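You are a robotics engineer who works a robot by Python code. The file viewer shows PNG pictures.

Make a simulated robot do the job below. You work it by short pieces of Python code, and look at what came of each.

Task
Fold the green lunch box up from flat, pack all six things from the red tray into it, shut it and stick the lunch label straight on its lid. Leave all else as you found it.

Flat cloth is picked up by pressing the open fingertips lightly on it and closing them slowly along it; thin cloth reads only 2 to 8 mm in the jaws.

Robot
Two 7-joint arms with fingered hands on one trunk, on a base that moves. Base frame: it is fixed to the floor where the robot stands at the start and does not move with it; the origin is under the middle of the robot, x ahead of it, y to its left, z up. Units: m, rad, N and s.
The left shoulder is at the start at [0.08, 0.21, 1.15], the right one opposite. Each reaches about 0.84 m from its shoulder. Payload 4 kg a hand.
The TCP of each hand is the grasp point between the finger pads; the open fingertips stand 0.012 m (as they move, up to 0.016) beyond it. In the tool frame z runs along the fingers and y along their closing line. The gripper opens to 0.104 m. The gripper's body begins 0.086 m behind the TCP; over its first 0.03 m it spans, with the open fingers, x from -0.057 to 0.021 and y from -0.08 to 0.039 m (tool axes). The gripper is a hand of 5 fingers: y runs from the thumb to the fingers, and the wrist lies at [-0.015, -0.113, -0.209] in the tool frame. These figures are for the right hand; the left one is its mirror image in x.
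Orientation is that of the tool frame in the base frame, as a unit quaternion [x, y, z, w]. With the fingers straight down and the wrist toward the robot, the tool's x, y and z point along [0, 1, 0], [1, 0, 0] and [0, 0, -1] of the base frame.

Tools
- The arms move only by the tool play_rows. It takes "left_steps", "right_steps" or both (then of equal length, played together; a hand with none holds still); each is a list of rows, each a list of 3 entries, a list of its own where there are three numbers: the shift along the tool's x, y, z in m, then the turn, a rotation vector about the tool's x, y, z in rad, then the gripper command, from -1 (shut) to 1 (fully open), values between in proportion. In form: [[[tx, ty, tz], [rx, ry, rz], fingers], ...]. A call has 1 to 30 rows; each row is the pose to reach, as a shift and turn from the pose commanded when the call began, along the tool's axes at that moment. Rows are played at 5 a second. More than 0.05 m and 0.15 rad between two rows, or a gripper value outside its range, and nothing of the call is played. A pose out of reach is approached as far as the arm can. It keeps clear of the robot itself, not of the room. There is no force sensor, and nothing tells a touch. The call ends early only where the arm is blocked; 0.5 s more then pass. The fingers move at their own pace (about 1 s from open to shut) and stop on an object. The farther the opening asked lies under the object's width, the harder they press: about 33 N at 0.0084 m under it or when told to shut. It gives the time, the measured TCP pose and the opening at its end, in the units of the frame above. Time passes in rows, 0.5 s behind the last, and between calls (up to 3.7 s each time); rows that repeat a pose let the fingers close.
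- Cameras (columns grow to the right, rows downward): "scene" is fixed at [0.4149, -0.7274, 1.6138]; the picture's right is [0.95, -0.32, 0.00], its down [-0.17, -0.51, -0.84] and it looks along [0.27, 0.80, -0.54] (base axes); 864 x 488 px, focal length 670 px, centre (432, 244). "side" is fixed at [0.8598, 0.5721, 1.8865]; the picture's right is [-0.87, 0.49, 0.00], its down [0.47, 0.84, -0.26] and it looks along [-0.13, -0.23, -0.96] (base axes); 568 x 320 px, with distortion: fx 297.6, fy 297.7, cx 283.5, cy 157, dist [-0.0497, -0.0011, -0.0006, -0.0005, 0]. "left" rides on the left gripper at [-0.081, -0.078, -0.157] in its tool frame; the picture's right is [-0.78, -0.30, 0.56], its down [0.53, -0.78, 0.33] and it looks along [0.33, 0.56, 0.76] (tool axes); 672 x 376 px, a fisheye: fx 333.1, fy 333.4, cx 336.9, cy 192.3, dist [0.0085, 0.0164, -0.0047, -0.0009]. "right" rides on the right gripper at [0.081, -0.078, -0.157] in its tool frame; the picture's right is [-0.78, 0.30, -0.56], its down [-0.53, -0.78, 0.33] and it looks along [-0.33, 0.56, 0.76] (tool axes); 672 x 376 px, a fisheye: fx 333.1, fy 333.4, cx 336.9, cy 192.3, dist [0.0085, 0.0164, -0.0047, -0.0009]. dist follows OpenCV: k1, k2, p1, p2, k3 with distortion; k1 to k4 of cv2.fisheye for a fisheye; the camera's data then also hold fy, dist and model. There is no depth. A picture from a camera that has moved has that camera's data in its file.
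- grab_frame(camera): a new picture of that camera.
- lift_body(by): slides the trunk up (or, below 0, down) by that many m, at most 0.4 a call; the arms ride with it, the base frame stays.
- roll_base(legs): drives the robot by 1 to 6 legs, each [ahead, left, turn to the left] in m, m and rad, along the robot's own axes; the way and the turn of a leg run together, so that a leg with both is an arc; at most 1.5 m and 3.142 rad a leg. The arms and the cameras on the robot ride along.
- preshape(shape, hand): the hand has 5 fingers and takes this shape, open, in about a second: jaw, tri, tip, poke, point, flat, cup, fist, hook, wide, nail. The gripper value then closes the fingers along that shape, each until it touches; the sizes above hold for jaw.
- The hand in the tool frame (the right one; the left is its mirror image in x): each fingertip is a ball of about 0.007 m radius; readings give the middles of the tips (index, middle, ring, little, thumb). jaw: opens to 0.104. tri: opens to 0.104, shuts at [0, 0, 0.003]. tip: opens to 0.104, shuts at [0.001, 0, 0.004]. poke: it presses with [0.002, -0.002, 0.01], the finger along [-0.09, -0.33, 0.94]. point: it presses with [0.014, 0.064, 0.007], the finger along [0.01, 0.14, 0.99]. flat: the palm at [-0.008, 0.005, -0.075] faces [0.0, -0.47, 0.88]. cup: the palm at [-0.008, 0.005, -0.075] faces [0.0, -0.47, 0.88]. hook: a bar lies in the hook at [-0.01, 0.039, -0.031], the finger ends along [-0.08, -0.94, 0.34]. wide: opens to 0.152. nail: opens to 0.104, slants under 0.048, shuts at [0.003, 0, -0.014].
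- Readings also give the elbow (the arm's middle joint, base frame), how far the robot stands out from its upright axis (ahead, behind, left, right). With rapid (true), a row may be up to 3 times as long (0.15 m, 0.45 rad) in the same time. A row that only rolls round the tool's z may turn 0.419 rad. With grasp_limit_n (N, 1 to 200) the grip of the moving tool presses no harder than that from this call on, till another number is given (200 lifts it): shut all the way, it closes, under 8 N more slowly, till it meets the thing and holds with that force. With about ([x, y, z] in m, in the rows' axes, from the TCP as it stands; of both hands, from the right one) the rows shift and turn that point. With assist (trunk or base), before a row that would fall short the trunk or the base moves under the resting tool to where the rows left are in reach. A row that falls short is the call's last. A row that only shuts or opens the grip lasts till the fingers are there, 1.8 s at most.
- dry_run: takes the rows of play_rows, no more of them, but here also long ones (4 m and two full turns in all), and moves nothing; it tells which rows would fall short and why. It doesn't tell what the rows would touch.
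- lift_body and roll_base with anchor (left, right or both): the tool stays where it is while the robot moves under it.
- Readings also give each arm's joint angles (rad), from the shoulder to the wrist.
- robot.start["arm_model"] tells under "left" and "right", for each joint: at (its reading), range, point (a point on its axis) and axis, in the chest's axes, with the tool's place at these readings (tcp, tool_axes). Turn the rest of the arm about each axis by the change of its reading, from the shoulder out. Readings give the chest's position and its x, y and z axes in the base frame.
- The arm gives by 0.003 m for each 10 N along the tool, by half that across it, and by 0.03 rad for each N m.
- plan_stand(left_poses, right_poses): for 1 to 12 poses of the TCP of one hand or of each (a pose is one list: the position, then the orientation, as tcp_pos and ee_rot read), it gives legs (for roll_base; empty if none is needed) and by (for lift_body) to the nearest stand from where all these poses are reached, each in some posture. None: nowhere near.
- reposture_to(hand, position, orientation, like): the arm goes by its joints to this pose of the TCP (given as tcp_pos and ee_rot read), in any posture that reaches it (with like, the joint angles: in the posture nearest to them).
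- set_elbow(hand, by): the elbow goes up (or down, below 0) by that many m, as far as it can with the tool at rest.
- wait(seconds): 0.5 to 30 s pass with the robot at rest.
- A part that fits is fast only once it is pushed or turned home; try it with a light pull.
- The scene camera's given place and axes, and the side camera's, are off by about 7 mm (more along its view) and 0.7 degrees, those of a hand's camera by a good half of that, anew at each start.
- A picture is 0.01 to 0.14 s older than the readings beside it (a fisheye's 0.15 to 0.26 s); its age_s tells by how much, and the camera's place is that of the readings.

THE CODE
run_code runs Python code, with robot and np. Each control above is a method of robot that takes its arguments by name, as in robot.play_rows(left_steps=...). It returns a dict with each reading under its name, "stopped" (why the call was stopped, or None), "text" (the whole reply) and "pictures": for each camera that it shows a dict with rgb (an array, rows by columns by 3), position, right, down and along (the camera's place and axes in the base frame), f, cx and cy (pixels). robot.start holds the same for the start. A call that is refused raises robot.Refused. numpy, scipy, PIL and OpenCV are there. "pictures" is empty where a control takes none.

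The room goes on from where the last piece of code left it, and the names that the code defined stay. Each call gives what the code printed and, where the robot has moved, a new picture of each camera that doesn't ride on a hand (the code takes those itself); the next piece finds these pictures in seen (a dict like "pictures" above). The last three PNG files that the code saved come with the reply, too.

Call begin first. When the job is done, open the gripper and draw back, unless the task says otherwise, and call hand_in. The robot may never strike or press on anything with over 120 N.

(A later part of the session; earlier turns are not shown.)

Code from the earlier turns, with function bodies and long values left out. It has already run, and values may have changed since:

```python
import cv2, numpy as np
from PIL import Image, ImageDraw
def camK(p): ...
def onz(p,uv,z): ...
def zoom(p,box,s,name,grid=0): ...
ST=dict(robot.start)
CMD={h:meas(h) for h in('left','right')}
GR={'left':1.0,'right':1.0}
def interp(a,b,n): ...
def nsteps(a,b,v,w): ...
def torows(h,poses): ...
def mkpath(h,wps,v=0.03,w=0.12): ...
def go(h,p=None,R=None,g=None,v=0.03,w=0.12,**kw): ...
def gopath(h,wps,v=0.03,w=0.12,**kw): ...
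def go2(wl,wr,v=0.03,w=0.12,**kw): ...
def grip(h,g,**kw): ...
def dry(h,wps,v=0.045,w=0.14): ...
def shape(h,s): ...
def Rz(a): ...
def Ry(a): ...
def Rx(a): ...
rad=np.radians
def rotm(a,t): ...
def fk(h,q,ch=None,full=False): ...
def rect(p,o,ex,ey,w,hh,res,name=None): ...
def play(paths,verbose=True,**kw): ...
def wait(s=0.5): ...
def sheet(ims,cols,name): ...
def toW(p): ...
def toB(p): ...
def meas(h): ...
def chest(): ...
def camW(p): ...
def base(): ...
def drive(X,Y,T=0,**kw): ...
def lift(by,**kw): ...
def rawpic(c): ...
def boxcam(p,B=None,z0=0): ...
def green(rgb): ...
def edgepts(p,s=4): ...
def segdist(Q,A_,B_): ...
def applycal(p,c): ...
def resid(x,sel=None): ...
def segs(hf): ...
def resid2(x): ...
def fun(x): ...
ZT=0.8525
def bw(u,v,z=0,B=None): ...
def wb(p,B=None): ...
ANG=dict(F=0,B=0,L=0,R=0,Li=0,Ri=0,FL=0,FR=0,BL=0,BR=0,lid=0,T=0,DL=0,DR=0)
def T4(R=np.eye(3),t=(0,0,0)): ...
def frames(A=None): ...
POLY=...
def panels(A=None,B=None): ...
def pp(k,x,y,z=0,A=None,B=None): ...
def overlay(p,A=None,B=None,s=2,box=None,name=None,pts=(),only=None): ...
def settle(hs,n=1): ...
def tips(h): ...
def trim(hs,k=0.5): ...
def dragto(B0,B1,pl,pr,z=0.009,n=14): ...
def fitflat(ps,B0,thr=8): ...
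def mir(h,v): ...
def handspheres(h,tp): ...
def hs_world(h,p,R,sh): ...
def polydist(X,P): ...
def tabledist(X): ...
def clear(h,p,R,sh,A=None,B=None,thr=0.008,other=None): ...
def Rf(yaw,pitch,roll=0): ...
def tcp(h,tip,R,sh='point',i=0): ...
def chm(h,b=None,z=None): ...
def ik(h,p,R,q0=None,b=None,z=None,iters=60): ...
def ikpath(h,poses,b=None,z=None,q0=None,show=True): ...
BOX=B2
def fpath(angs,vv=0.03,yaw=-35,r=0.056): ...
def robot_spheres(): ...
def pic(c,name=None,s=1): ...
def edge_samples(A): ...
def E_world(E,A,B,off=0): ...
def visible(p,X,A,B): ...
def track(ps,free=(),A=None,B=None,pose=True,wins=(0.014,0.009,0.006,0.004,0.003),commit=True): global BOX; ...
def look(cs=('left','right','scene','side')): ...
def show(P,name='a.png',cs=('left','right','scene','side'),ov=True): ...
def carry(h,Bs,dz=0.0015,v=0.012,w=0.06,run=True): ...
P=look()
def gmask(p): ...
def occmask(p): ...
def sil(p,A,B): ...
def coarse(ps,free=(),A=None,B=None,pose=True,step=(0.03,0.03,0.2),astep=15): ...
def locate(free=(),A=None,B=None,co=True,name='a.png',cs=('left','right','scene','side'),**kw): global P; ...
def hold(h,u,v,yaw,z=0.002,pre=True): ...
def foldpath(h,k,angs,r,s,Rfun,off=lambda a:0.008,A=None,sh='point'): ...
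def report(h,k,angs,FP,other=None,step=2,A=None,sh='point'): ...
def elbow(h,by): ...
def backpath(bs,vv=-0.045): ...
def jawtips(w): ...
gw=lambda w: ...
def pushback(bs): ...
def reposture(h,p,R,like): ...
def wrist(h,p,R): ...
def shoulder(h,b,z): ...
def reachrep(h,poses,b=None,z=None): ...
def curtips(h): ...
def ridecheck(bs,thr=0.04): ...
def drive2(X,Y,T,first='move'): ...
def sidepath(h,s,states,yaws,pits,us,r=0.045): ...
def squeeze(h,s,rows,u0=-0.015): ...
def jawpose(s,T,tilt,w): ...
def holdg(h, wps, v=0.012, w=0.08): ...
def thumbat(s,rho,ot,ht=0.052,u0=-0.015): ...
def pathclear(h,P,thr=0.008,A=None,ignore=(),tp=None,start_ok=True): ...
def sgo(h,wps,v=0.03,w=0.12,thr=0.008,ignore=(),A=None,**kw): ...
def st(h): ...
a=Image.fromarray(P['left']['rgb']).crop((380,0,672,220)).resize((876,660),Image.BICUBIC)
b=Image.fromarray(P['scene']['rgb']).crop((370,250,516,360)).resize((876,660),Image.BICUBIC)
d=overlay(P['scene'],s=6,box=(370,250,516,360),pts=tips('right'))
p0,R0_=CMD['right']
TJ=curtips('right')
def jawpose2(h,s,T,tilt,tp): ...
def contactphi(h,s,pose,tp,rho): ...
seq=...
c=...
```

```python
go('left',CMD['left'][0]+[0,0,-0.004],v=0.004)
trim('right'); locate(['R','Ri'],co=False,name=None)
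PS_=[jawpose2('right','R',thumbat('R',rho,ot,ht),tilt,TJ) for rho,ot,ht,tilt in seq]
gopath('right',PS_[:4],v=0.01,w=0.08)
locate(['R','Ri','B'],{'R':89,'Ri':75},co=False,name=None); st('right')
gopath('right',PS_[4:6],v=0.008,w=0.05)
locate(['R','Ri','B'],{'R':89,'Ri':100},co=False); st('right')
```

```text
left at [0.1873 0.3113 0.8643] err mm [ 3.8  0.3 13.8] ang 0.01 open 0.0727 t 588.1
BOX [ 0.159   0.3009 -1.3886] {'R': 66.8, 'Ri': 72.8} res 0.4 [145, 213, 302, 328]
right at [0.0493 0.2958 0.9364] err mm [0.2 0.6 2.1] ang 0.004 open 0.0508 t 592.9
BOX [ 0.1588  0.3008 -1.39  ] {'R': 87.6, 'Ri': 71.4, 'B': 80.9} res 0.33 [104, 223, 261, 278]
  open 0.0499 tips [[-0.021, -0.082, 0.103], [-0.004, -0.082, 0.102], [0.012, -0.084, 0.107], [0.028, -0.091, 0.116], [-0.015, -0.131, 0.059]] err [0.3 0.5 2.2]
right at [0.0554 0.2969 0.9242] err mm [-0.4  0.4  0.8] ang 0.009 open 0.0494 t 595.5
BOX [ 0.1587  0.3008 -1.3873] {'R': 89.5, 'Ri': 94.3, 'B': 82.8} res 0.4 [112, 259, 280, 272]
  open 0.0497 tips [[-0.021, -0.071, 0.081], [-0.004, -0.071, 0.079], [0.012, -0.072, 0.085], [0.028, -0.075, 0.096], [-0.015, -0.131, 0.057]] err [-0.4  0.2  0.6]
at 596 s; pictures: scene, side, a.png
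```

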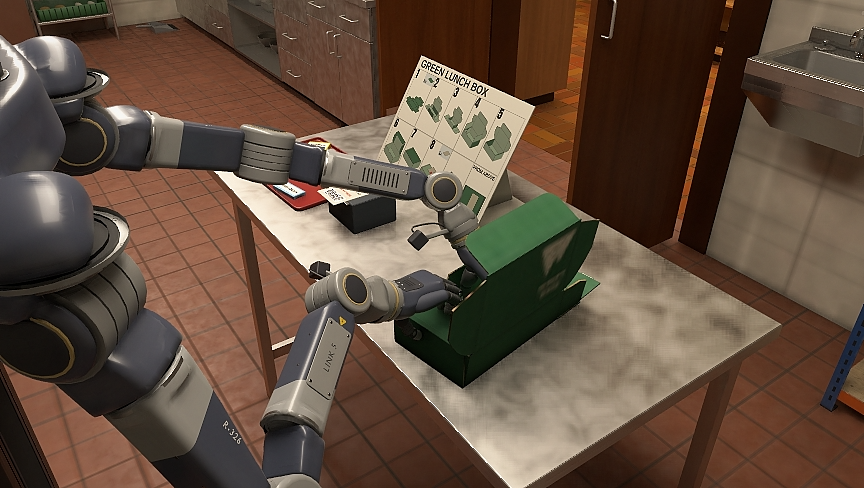

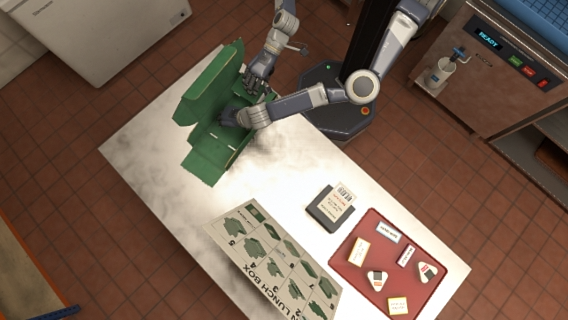

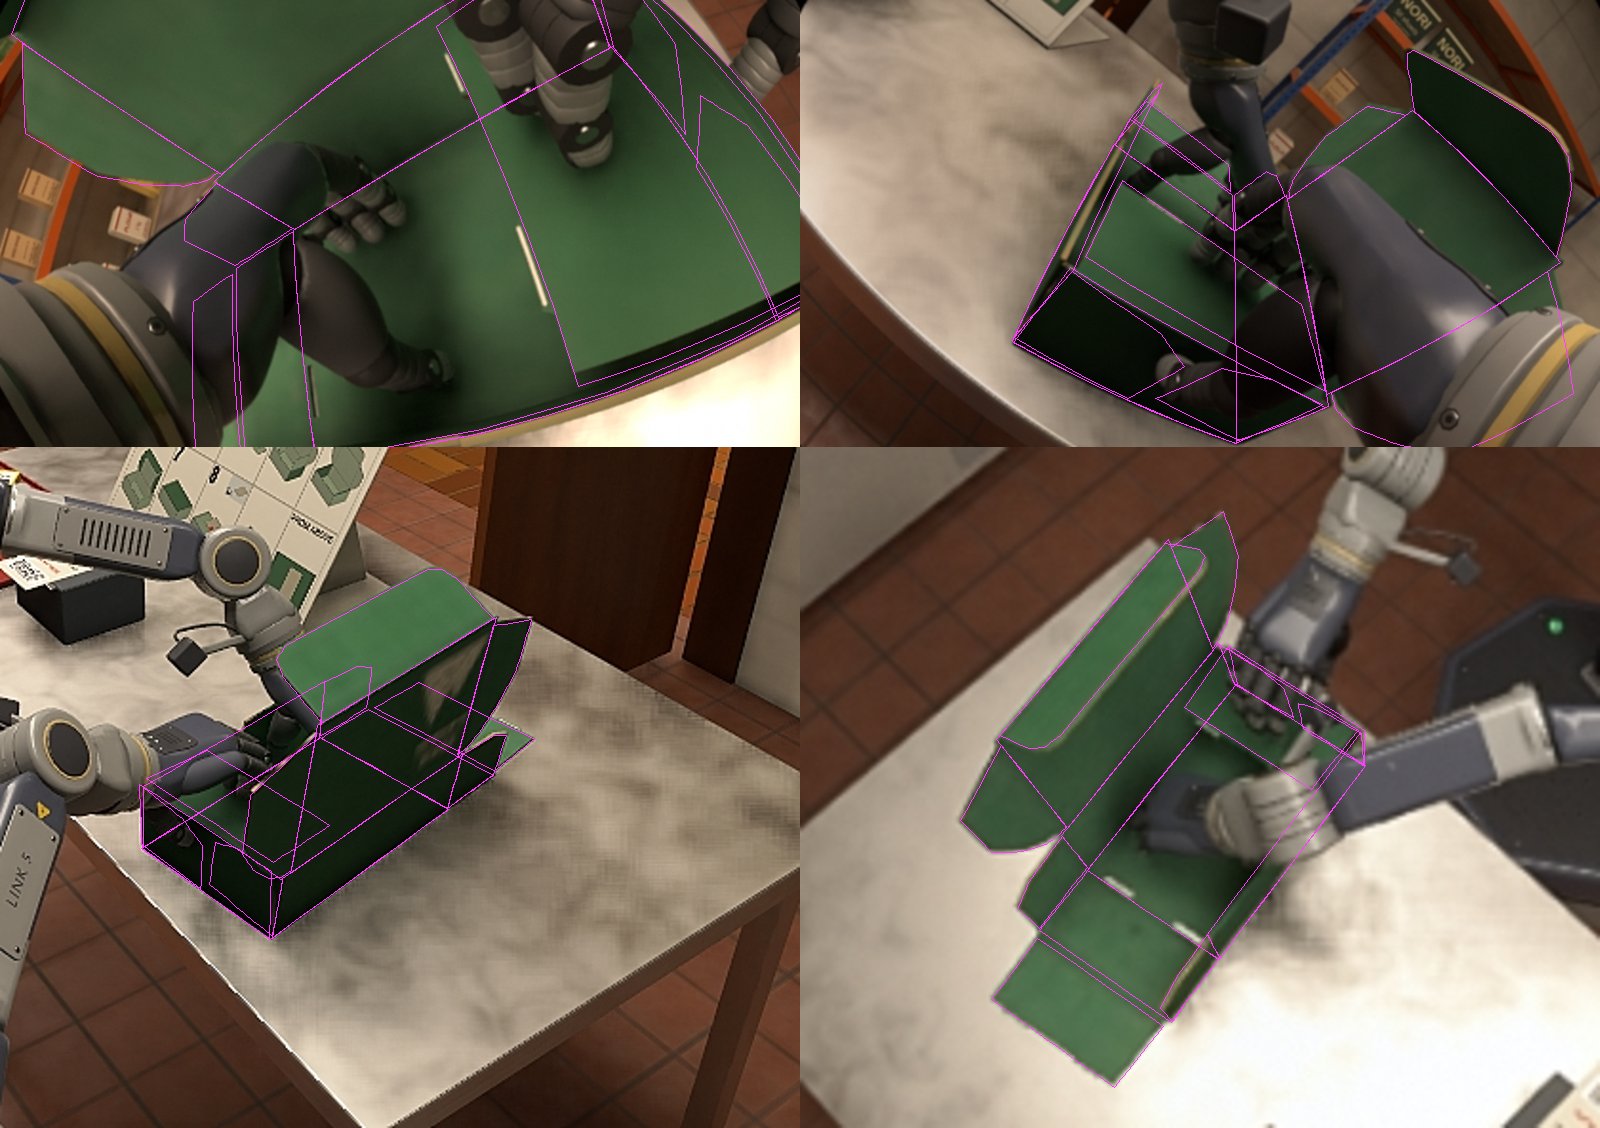

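```python
import inspect
print(BOX, ANG)
print(len(PS_))
for p in PS_: print(np.round(wb(p[0]),4), p[2] if len(p)>2 else None)
print(TJ)
```

```text
[np.float64(0.15868238341476829), np.float64(0.30079763688111105), np.float64(-1.3872712161273675)] {'F': 92.27177311866375, 'B': 82.81263234271302, 'L': 0, 'R': 89.53477598184402, 'Li': 0, 'Ri': 94.27871328574525, 'FL': 0, 'FR': 90, 'BL': 0, 'BR': 90, 'lid': -0.00921501266994816, 'T': 68, 'DL': 0, 'DR': 0}
9
[-0.0146 -0.1595  0.0716] -0.038461538461538325
[-0.0146 -0.1442  0.0798] -0.038461538461538325
[-0.0146 -0.1266  0.083 ] -0.038461538461538325
[-0.0145 -0.1088  0.0818] -0.038461538461538325
[-0.0145 -0.105   0.0767] -0.038461538461538325
[-0.0145 -0.1019  0.0709] -0.038461538461538325
[-0.0145 -0.0998  0.0637] -0.038461538461538325
[-0.0145 -0.0986  0.0562] -0.038461538461538325
[-0.0145 -0.0983  0.0497] -0.038461538461538325
[[ 0.0059  0.0325  0.0036]
 [-0.0109  0.0318  0.0049]
 [-0.0264  0.0333 -0.0004]
 [-0.0432  0.0346 -0.0119]
 [ 0.0007 -0.0322  0.0031]]
at 596 s; pictures: none, as the robot has not moved
```

```python
P=look(); show(P,'a.png',('left','right','scene','side'))
```

```text
at 596 s; pictures: a.png
```

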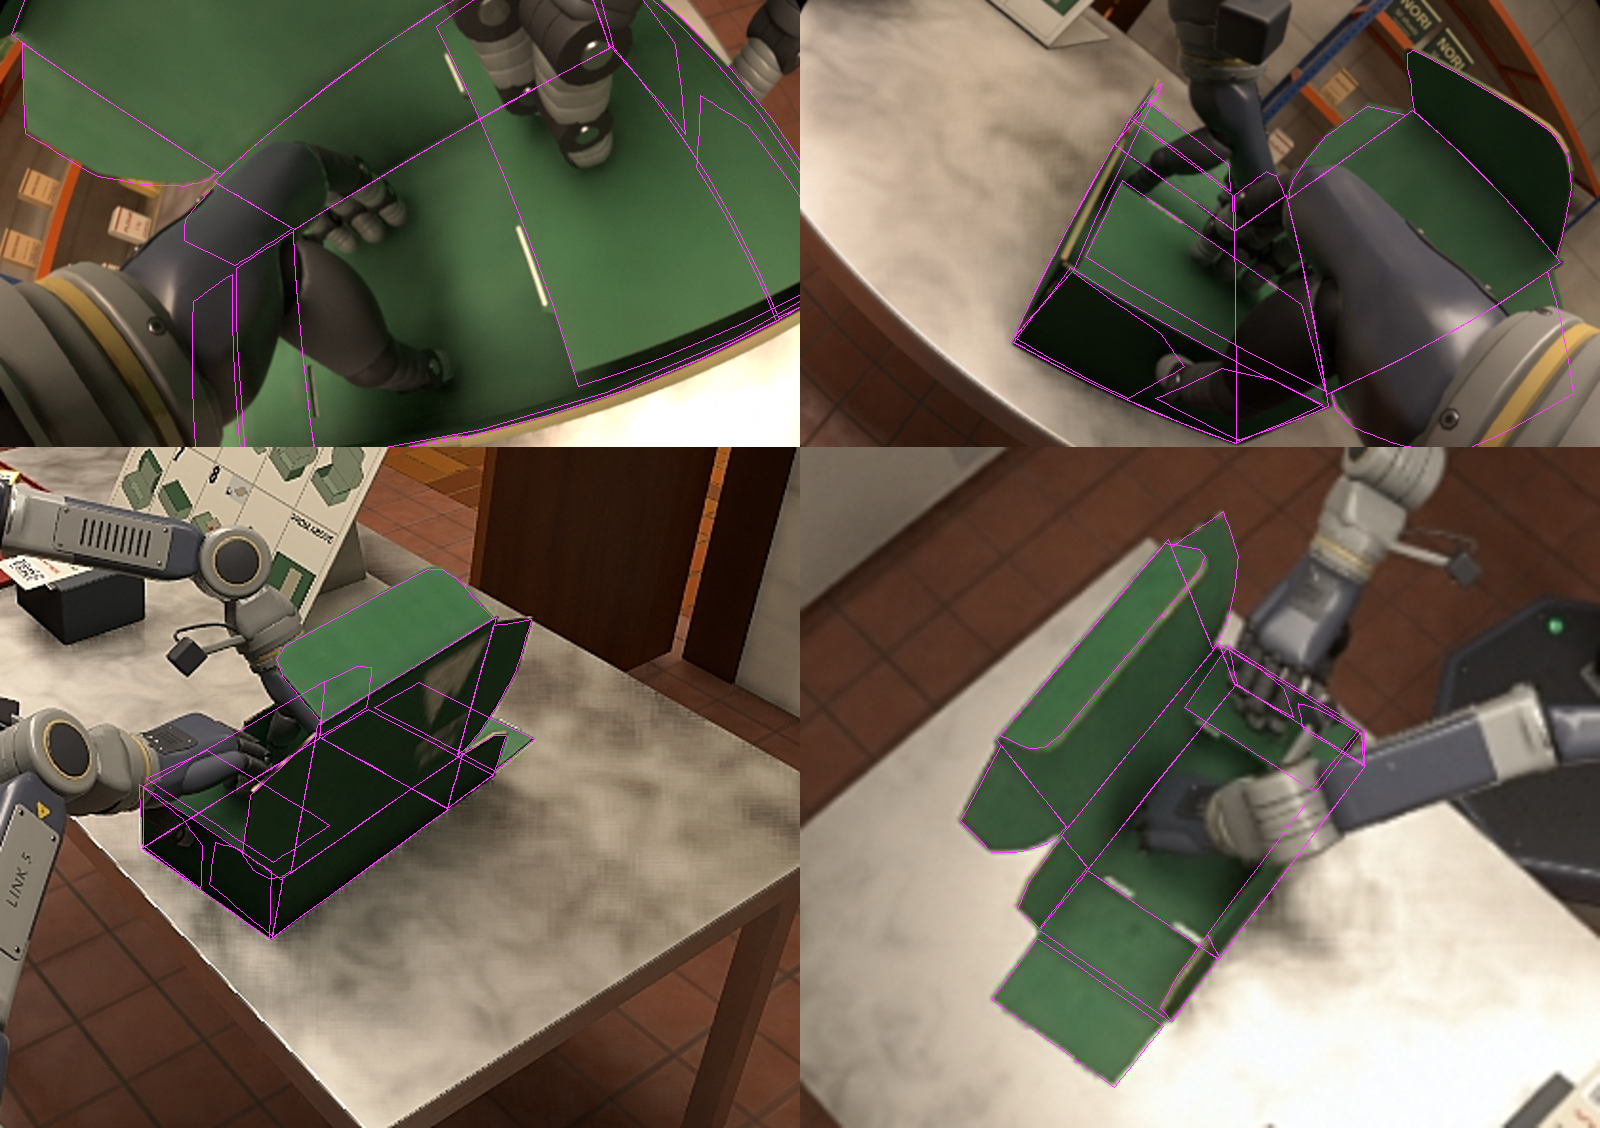

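```python
for p in PS_[5:]: print(contactphi('right','R',p,TJ,89.5), clear('right',p[0],p[1],TJ,other=('left',*CMD['left'],curtips('left'))))
gopath('right',PS_[6:8],v=0.008,w=0.05)
print(np.array([wb(t) for t in tips('right')]).round(4))
locate(['R','Ri','F','B'],A={'Ri':122},co=False)
```

```text
(102, 0.046, 'f1t') FR:tht 3 | R:tht 0 | Ri:f1t -5 | OTHER:f0p 8
(114, 0.05, 'f1t') FR:tht 3 | R:tht 0 | Ri:f1t -8 | OTHER:palm 4
(126, 0.055, 'f1t') FR:tht 3 | R:tht 0 | Ri:f0m -8 | OTHER:palm 3
(134, 0.06, 'f1t') FR:tht 3 | R:tht 0 | Ri:f0m -7 | OTHER:palm 3
right at [0.0592 0.2973 0.9119] err mm [0.1 0.2 3.2] ang 0.006 open 0.0502 t 598.1
[[-0.0205 -0.0658  0.057 ]
 [-0.0037 -0.0665  0.0557]
 [ 0.0118 -0.0653  0.0612]
 [ 0.0286 -0.0644  0.0728]
 [-0.0148 -0.1306  0.0556]]
BOX [ 0.1594  0.3002 -1.3876] {'R': 88.9, 'Ri': 118.9, 'F': 88.9, 'B': 85.7} res 0.35 [101, 211, 259, 262]
at 599 s; pictures: scene, side, a.png
```

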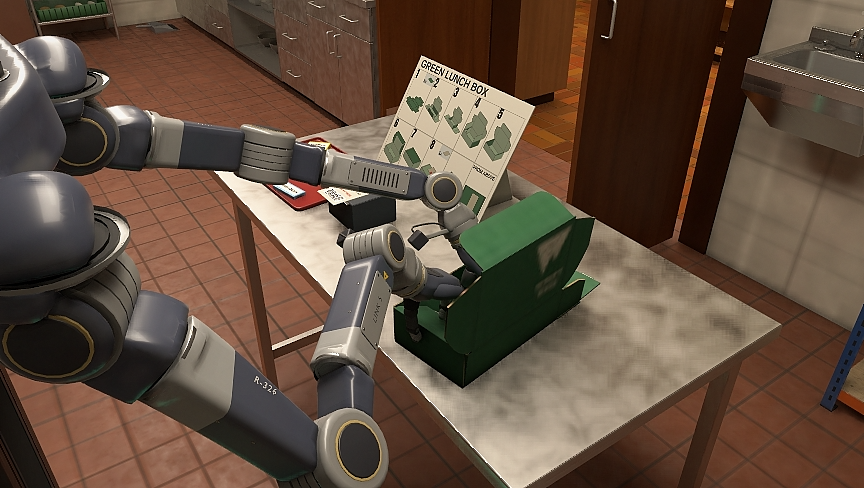

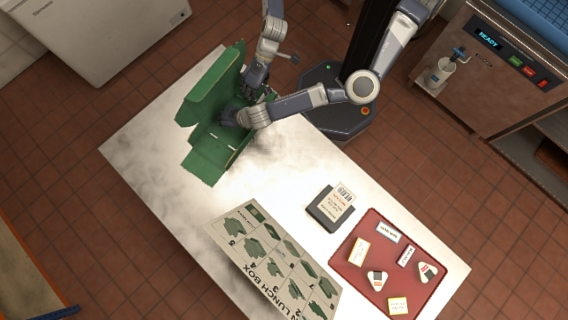

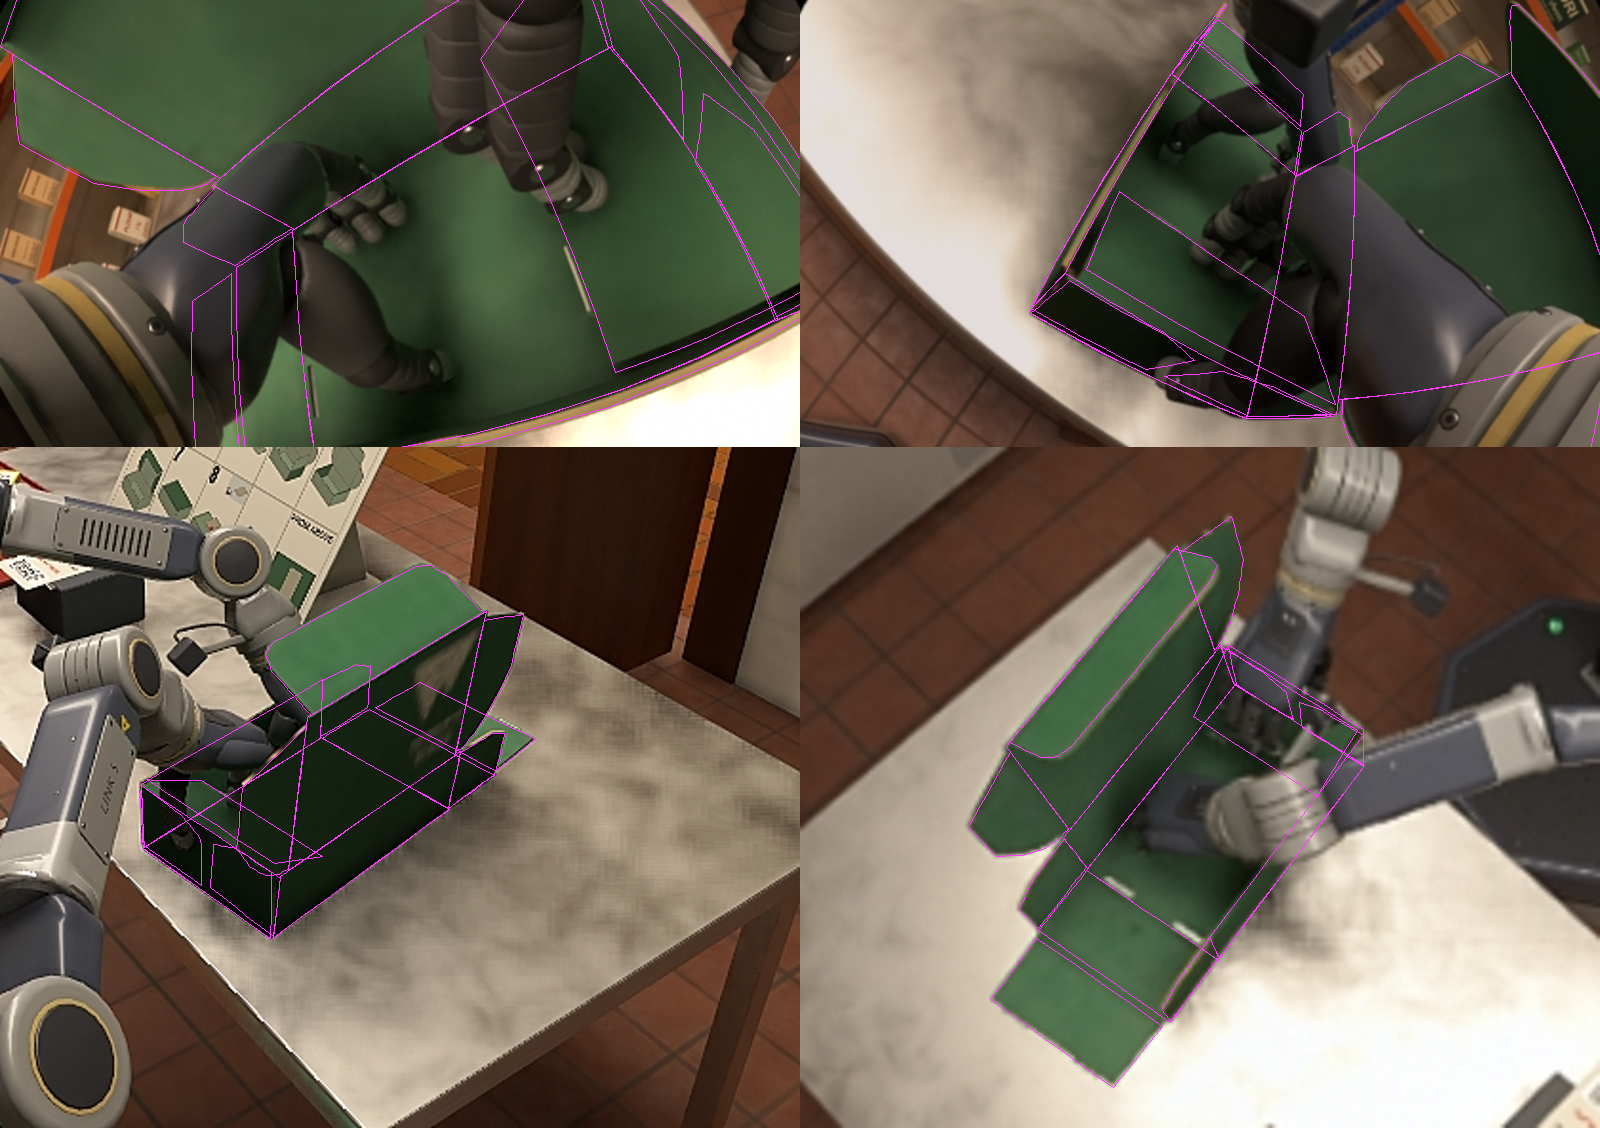

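```python
def rollstep(h,s,w,z,tilt=0,ot=0.0085,u0=-0.015,run=True):
    tp=jawtips(w); T=thumbat(s,90,ot,z,u0); p,R,_=jawpose2(h,s,T,tilt,tp); o='left' if h=='right' else 'right'
    print(w,z,np.round(wb(p),4),contactphi(h,s,(p,R),tp,90),clear(h,p,R,tp,other=(o,*CMD[o],curtips(o))))
    if run:
        go(h,p,R,v=0.006,w=0.05,verbose=False); grip(h,gw(w),verbose=False); wait(0.6)
        print('  open',ST[h+'_opening'],'tips',np.array([wb(t) for t in tips(h)]).round(4).tolist(),'err',np.round((meas(h)[0]-p)*1000,1))
for w,z in[(0.042,0.048),(0.034,0.042),(0.026,0.038),(0.018,0.036),(0.010,0.036)]: rollstep('right','R',w,z,run=False)
rollstep('right','R',0.042,0.048)
rollstep('right','R',0.034,0.042)
locate(['R','Ri','F','B'],A={'Ri':145},co=False)
```

```text
0.042 0.048 [-0.015  -0.1015  0.0535] (136, 0.051, 'f1t') FR:tht 3 | R:tht 0 | Ri:f0t -8 | OTHER:palm 4
0.034 0.042 [-0.015  -0.1055  0.0473] (146, 0.048, 'f1t') FR:tht 3 | R:tht 0 | Ri:f2t -8
0.026 0.038 [-0.015  -0.1095  0.043 ] (158, 0.045, 'f1t') FR:tht 3 | R:tht 0 | Ri:f1m -8
0.018 0.036 [-0.015  -0.1135  0.0405] (168, 0.043, 'f1t') FR:tht 3 | R:tht 0 | Ri:f1m -8
0.01 0.036 [-0.015  -0.1175  0.0399] (178, 0.04, 'f1t') FR:tht 3 | BR:f2t 7 | R:tht 0 | Ri:f2m -9
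0.042 0.048 [-0.015  -0.1015  0.0535] (136, 0.051, 'f1t') FR:tht 3 | R:tht 0 | Ri:f0t -8 | OTHER:palm 4
  open 0.039 tips [[-0.023, -0.0756, 0.0528], [-0.0066, -0.0742, 0.0527], [0.0105, -0.0807, 0.0566], [0.0251, -0.0781, 0.069], [-0.0175, -0.1302, 0.0533]] err [-1.   2.   3.1]
0.034 0.042 [-0.015  -0.1055  0.0473] (146, 0.048, 'f1t') FR:tht 3 | R:tht 0 | Ri:f2t -8
  open 0.0332 tips [[-0.0192, -0.0837, 0.045], [-0.0038, -0.0817, 0.0451], [0.0131, -0.0851, 0.0479], [0.0284, -0.085, 0.0602], [-0.0143, -0.1318, 0.0445]] err [-0.7 -0.8  0.9]
BOX [ 0.1594  0.3008 -1.3856] {'R': 89.4, 'Ri': 146.0, 'F': 88.6, 'B': 87.0} res 0.36 [84, 195, 264, 264]
at 604 s; pictures: scene, side, a.png
```

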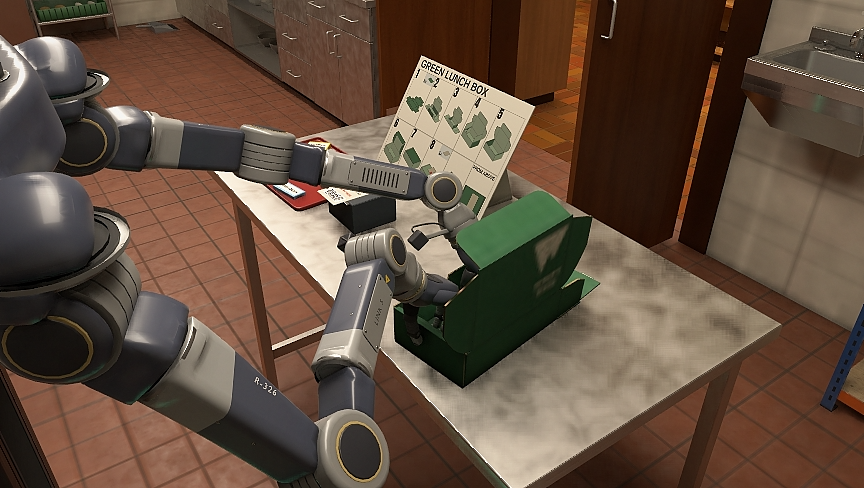

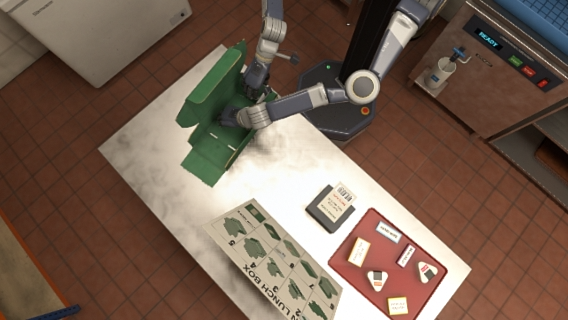

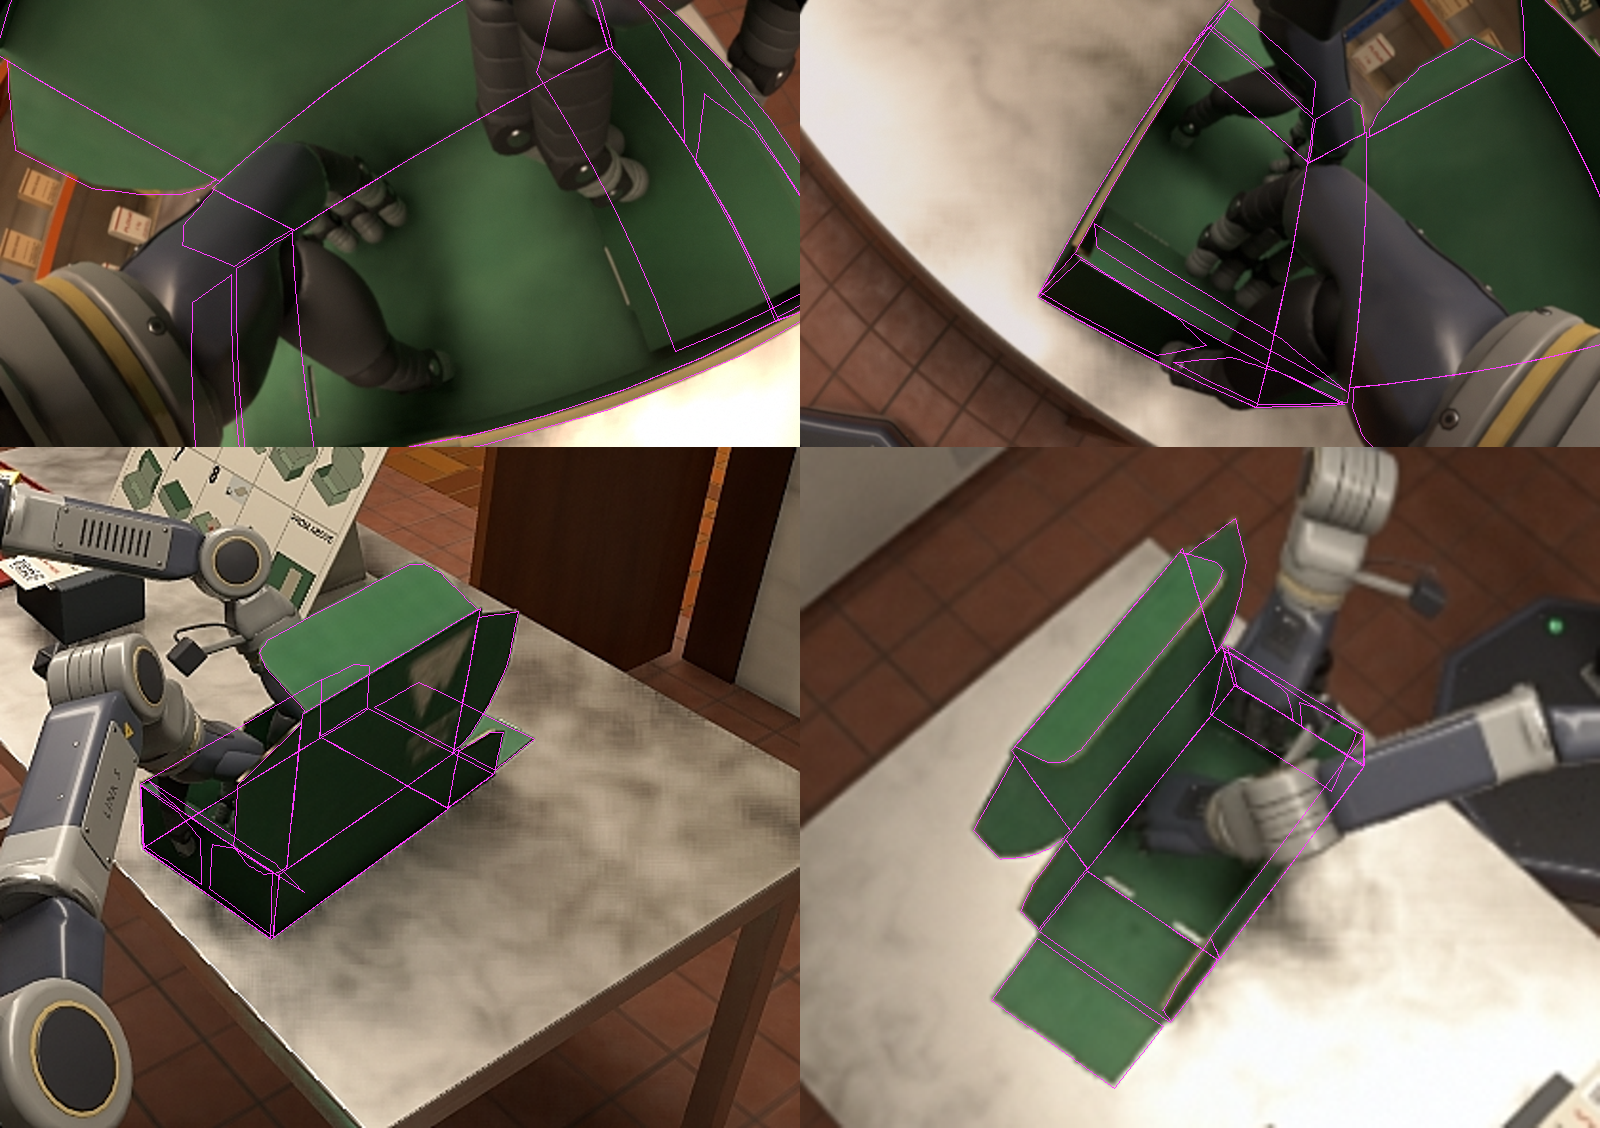

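```python
rollstep('right','R',0.026,0.038)
rollstep('right','R',0.018,0.036)
locate(['R','Ri','F','B'],A={'Ri':165},co=False)
zoom(P['left'],(400,20,672,340),3,'b.png');
```

```text
0.026 0.038 [-0.015  -0.1095  0.043 ] (158, 0.045, 'f1t') FR:tht 2 | R:tht 0 | Ri:f0t -8
  open 0.026 tips [[-0.0209, -0.0905, 0.0422], [-0.0034, -0.0905, 0.0417], [0.0119, -0.0903, 0.0446], [0.0274, -0.0914, 0.0582], [-0.0153, -0.1305, 0.0426]] err [ 0.2 -0.4  2.4]
0.018 0.036 [-0.015  -0.1135  0.0405] (168, 0.043, 'f1t') FR:tht 2 | R:tht 0 | Ri:f2t -7
  open 0.0213 tips [[-0.0228, -0.0977, 0.0384], [-0.0057, -0.0976, 0.0383], [0.0121, -0.0986, 0.0414], [0.026, -0.0993, 0.0532], [-0.0168, -0.1306, 0.039]] err [-1.1  1.1  0.7]
BOX [ 0.1593  0.3003 -1.3858] {'R': 89.0, 'Ri': 160.3, 'F': 88.4, 'B': 87.1} res 0.44 [98, 187, 268, 270]
at 609 s; pictures: scene, side, a.png, b.png
```

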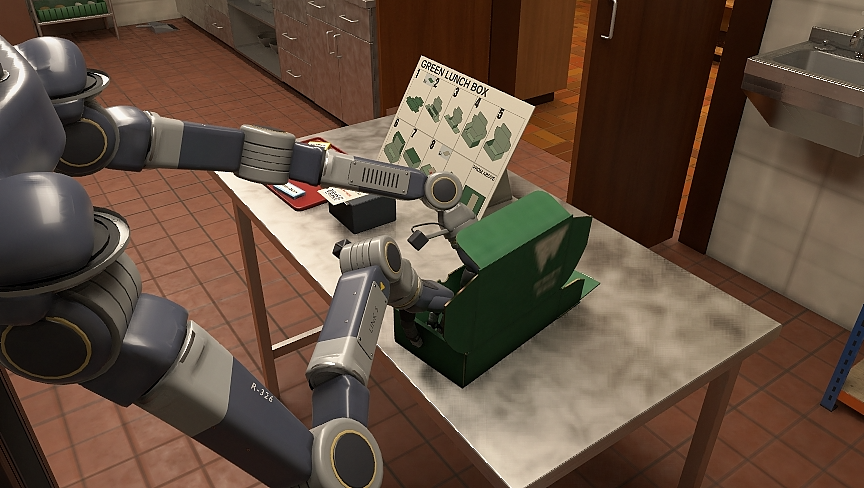

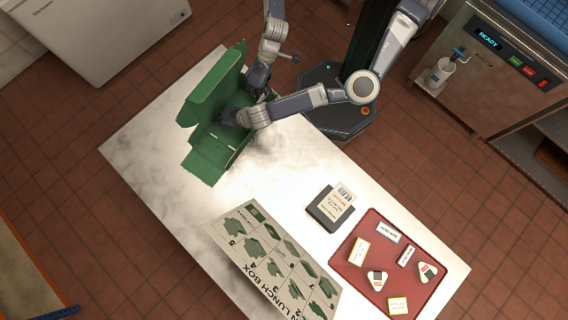

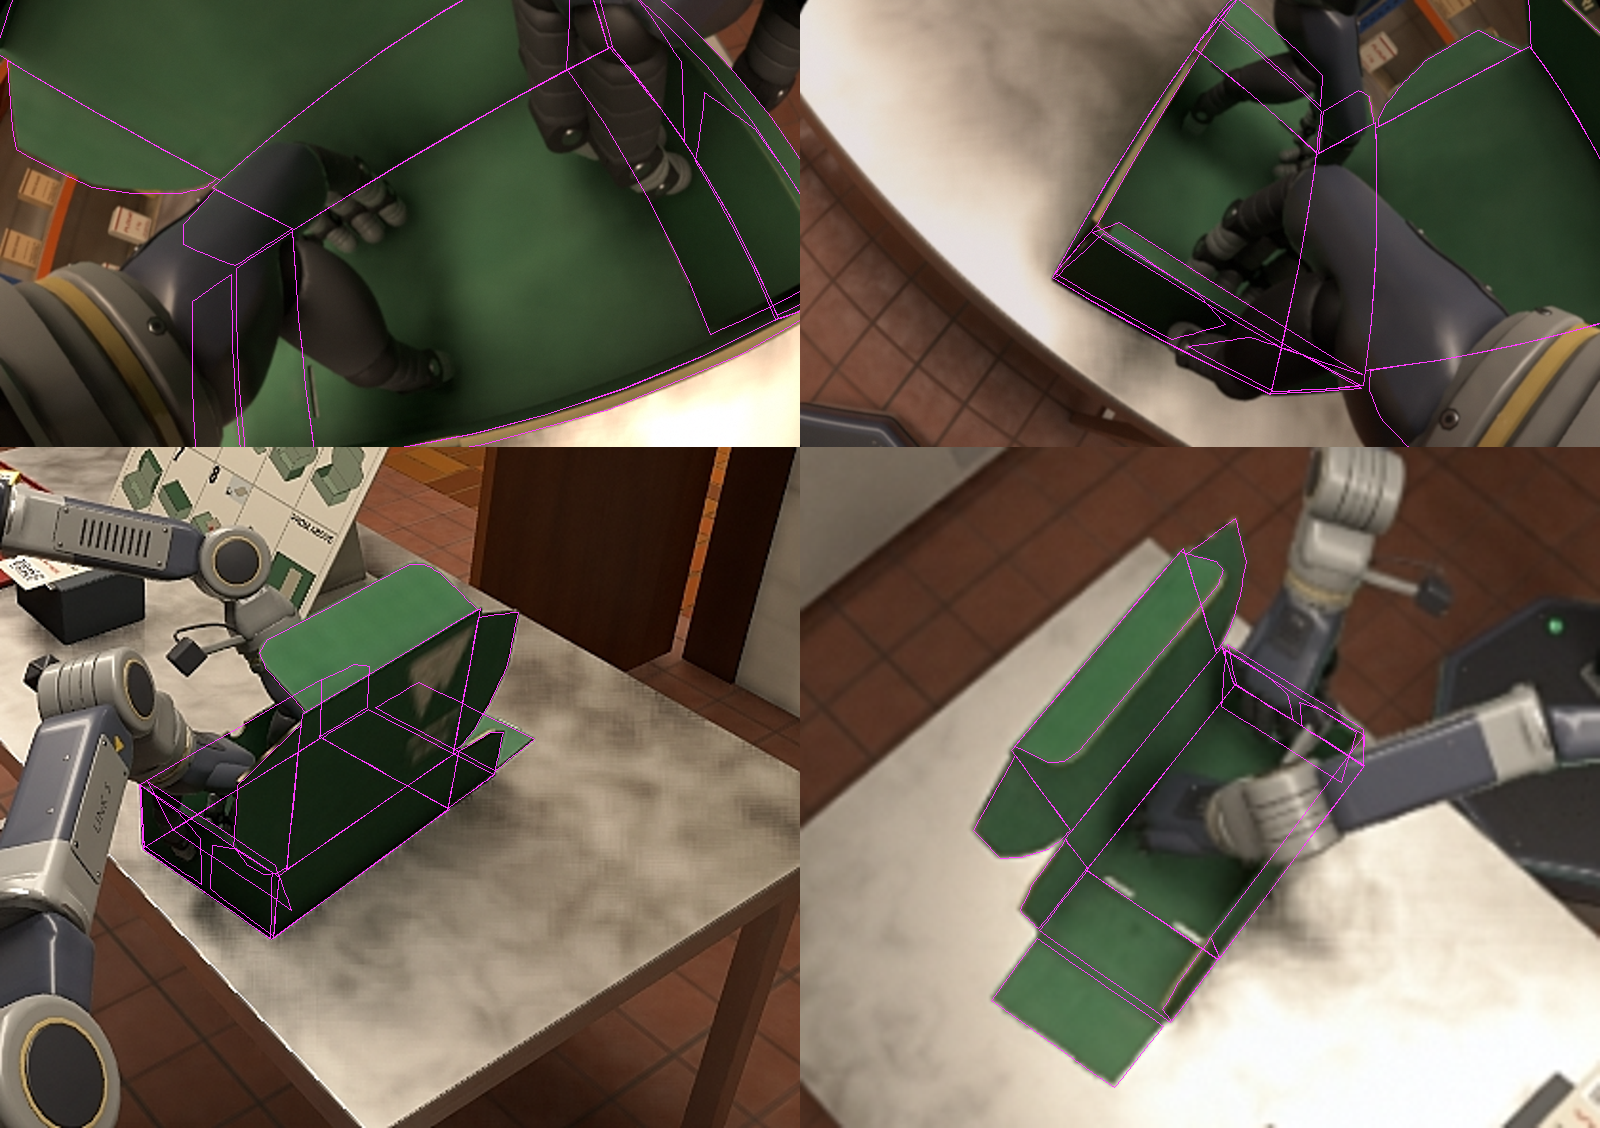

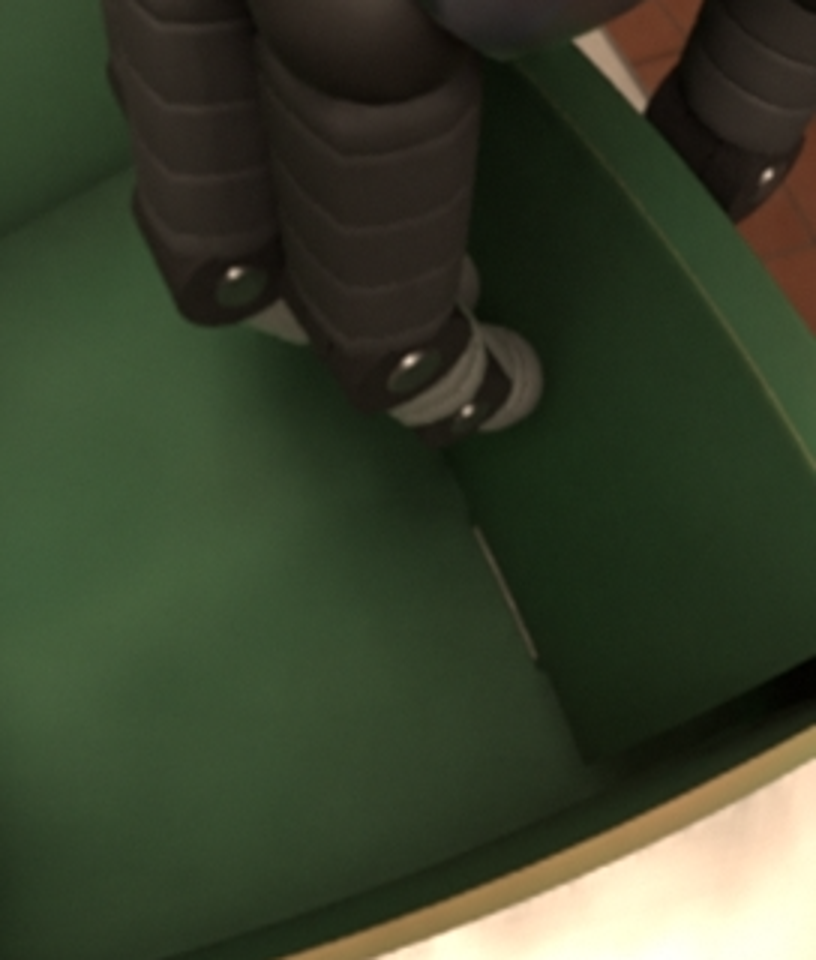

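```python
rollstep('right','R',0.010,0.036)
wait(1.0); print(ST['right_opening'])
p=pic('left'); zoom(p,(440,20,672,340),2.5,'b.png');
grip('right',-1,grasp_limit_n=15); wait(1.0); print(ST['right_opening'],np.array([wb(t) for t in tips('right')]).round(4).tolist())
locate(['R','Ri','F','B'],A={'Ri':178},co=False)
zoom(P['left'],(440,20,672,340),2.5,'c.png');
```

```text
0.01 0.036 [-0.015  -0.1175  0.0399] (178, 0.04, 'f1t') FR:tht 2 | BR:f2t 7 | R:tht 0 | Ri:f2t -6
  open 0.0158 tips [[-0.0241, -0.1017, 0.0379], [-0.0053, -0.1015, 0.0382], [0.01, -0.1034, 0.0414], [0.0264, -0.1053, 0.0542], [-0.0177, -0.1321, 0.0401]] err [-0.8  1.8  1.9]
0.016
right at [0.0413 0.2944 0.8946] err mm [0.3 1.  2.2] ang 0.008 open 0.017 t 612.7
0.017 [[-0.023, -0.1007, 0.0389], [-0.0048, -0.1003, 0.0386], [0.0103, -0.1016, 0.0423], [0.0274, -0.1043, 0.0545], [-0.0153, -0.1308, 0.0396]]
BOX [ 0.1598  0.3005 -1.387 ] {'R': 88.5, 'Ri': 187.2, 'F': 88.3, 'B': 87.1} res 0.39 [86, 187, 273, 265]
at 614 s; pictures: scene, side, b.png, a.png, c.png
```

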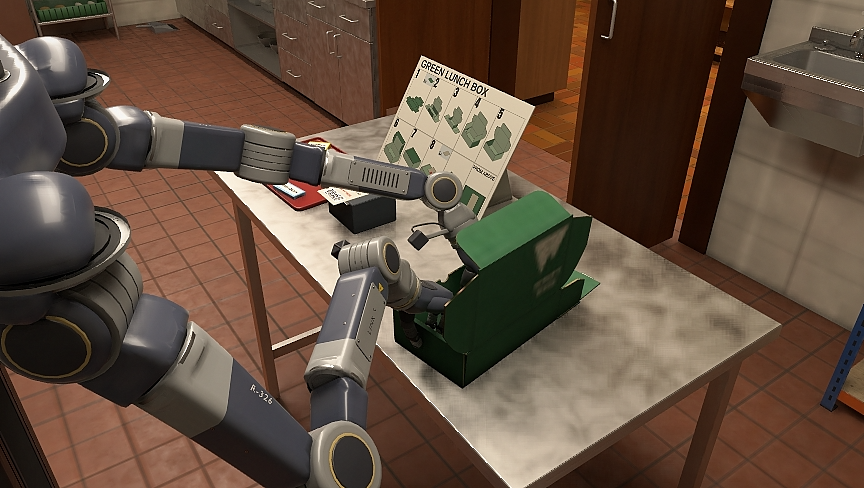

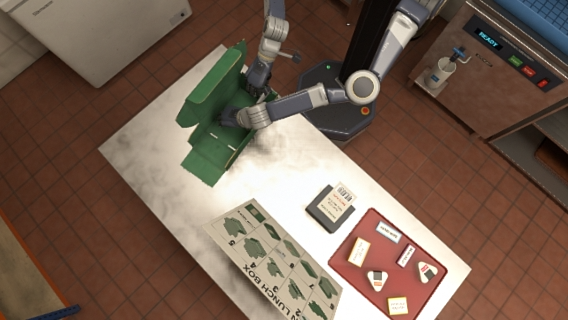

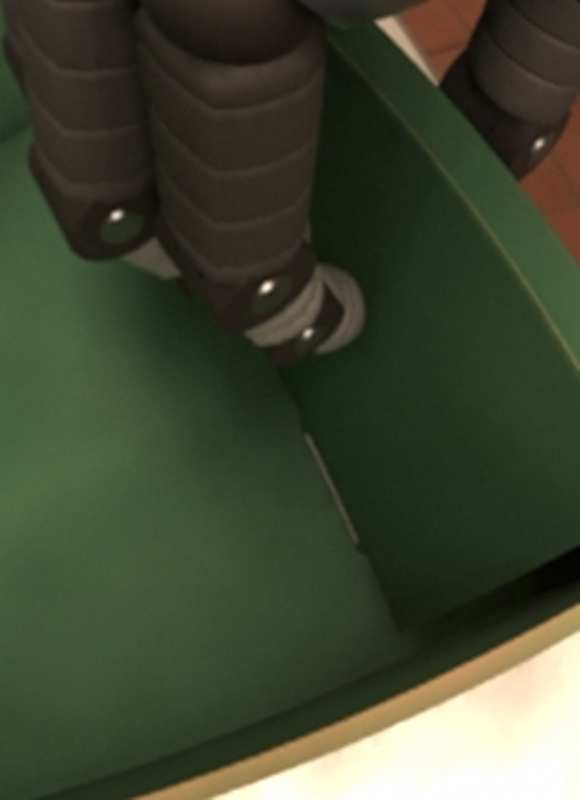

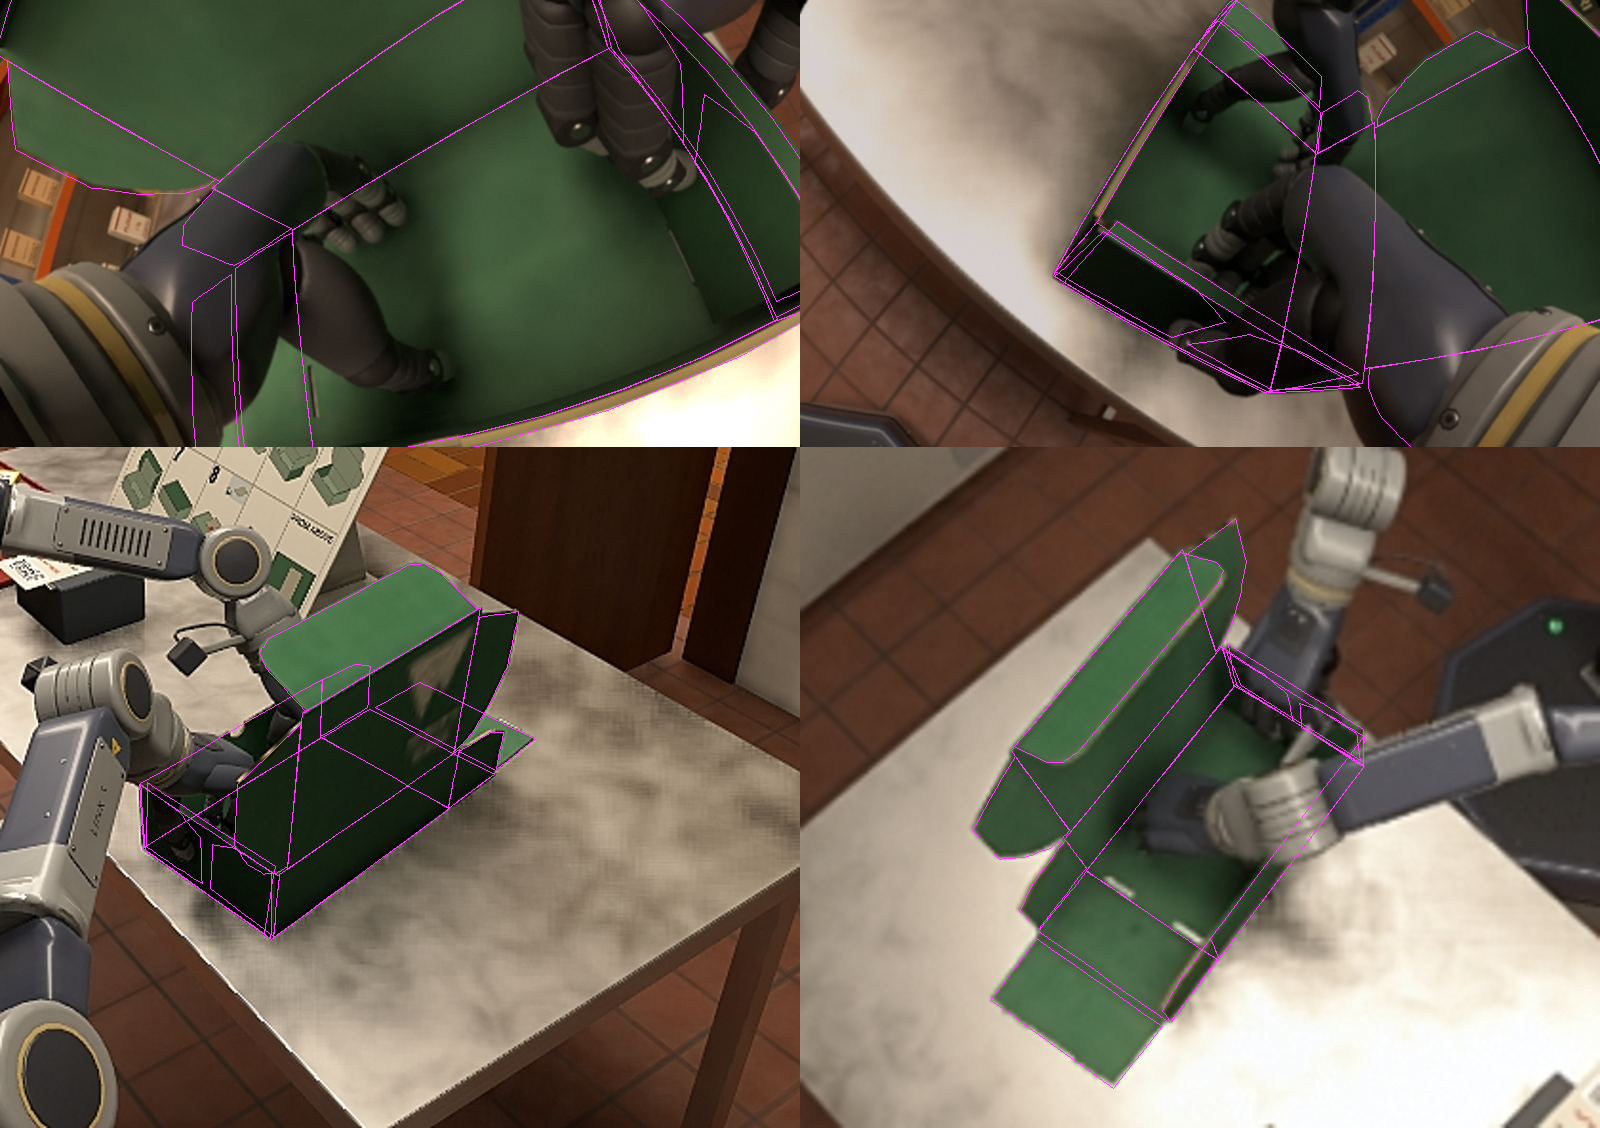

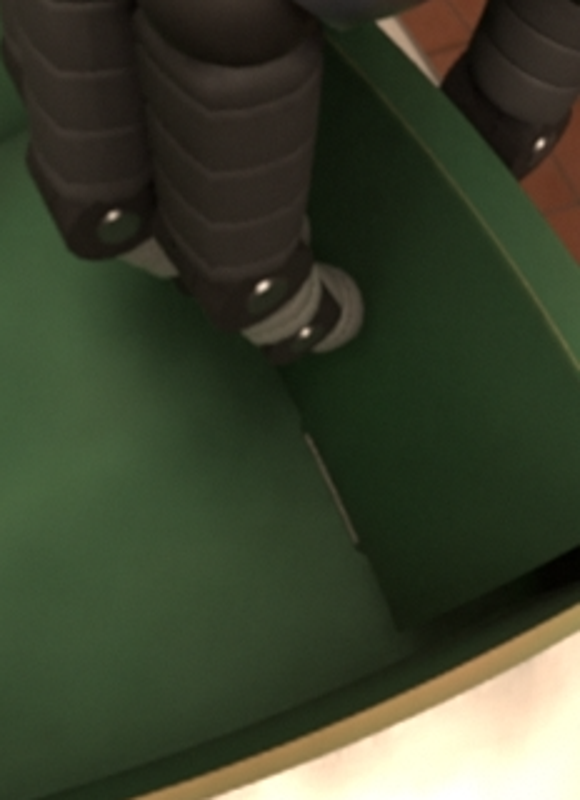

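```python
ANG['Ri']=163
def gam(p,g=0.5): return {**p,'rgb':(255*(p['rgb']/255.)**g).astype(np.uint8)}
zoom(gam(P['right']),(195,150,375,320),5.5,'b.png',grid=10);
zoom(gam(P['left']),(520,100,672,320),5,'c.png',grid=10);
zoom(gam(P['scene']),(380,270,490,400),8,'a.png');
for uv in [(600,272),(563,193),(582,237)]:
    print(uv,[np.round(wb(onz(P['left'],uv,ZT+z)),4) for z in (0.001,0.004)])
print(POLY['Ri'],POLY['R'],POLY['Rs'])
```

```text
(600, 272) [array([[-0.0702, -0.0962,  0.001 ]]), array([[-0.0703, -0.0956,  0.004 ]])]
(563, 193) [array([[-0.0266, -0.0954,  0.001 ]]), array([[-0.0275, -0.0948,  0.004 ]])]
(582, 237) [array([[-0.051 , -0.0946,  0.001 ]]), array([[-0.0515, -0.094 ,  0.004 ]])]
Traceback (most recent call last):
  File "code87", line 8, in <module>
    print(POLY['Ri'],POLY['R'],POLY['Rs'])
                               ~~~~^^^^^^
KeyError: 'Rs'
at 614 s; pictures: b.png, c.png, a.png
```

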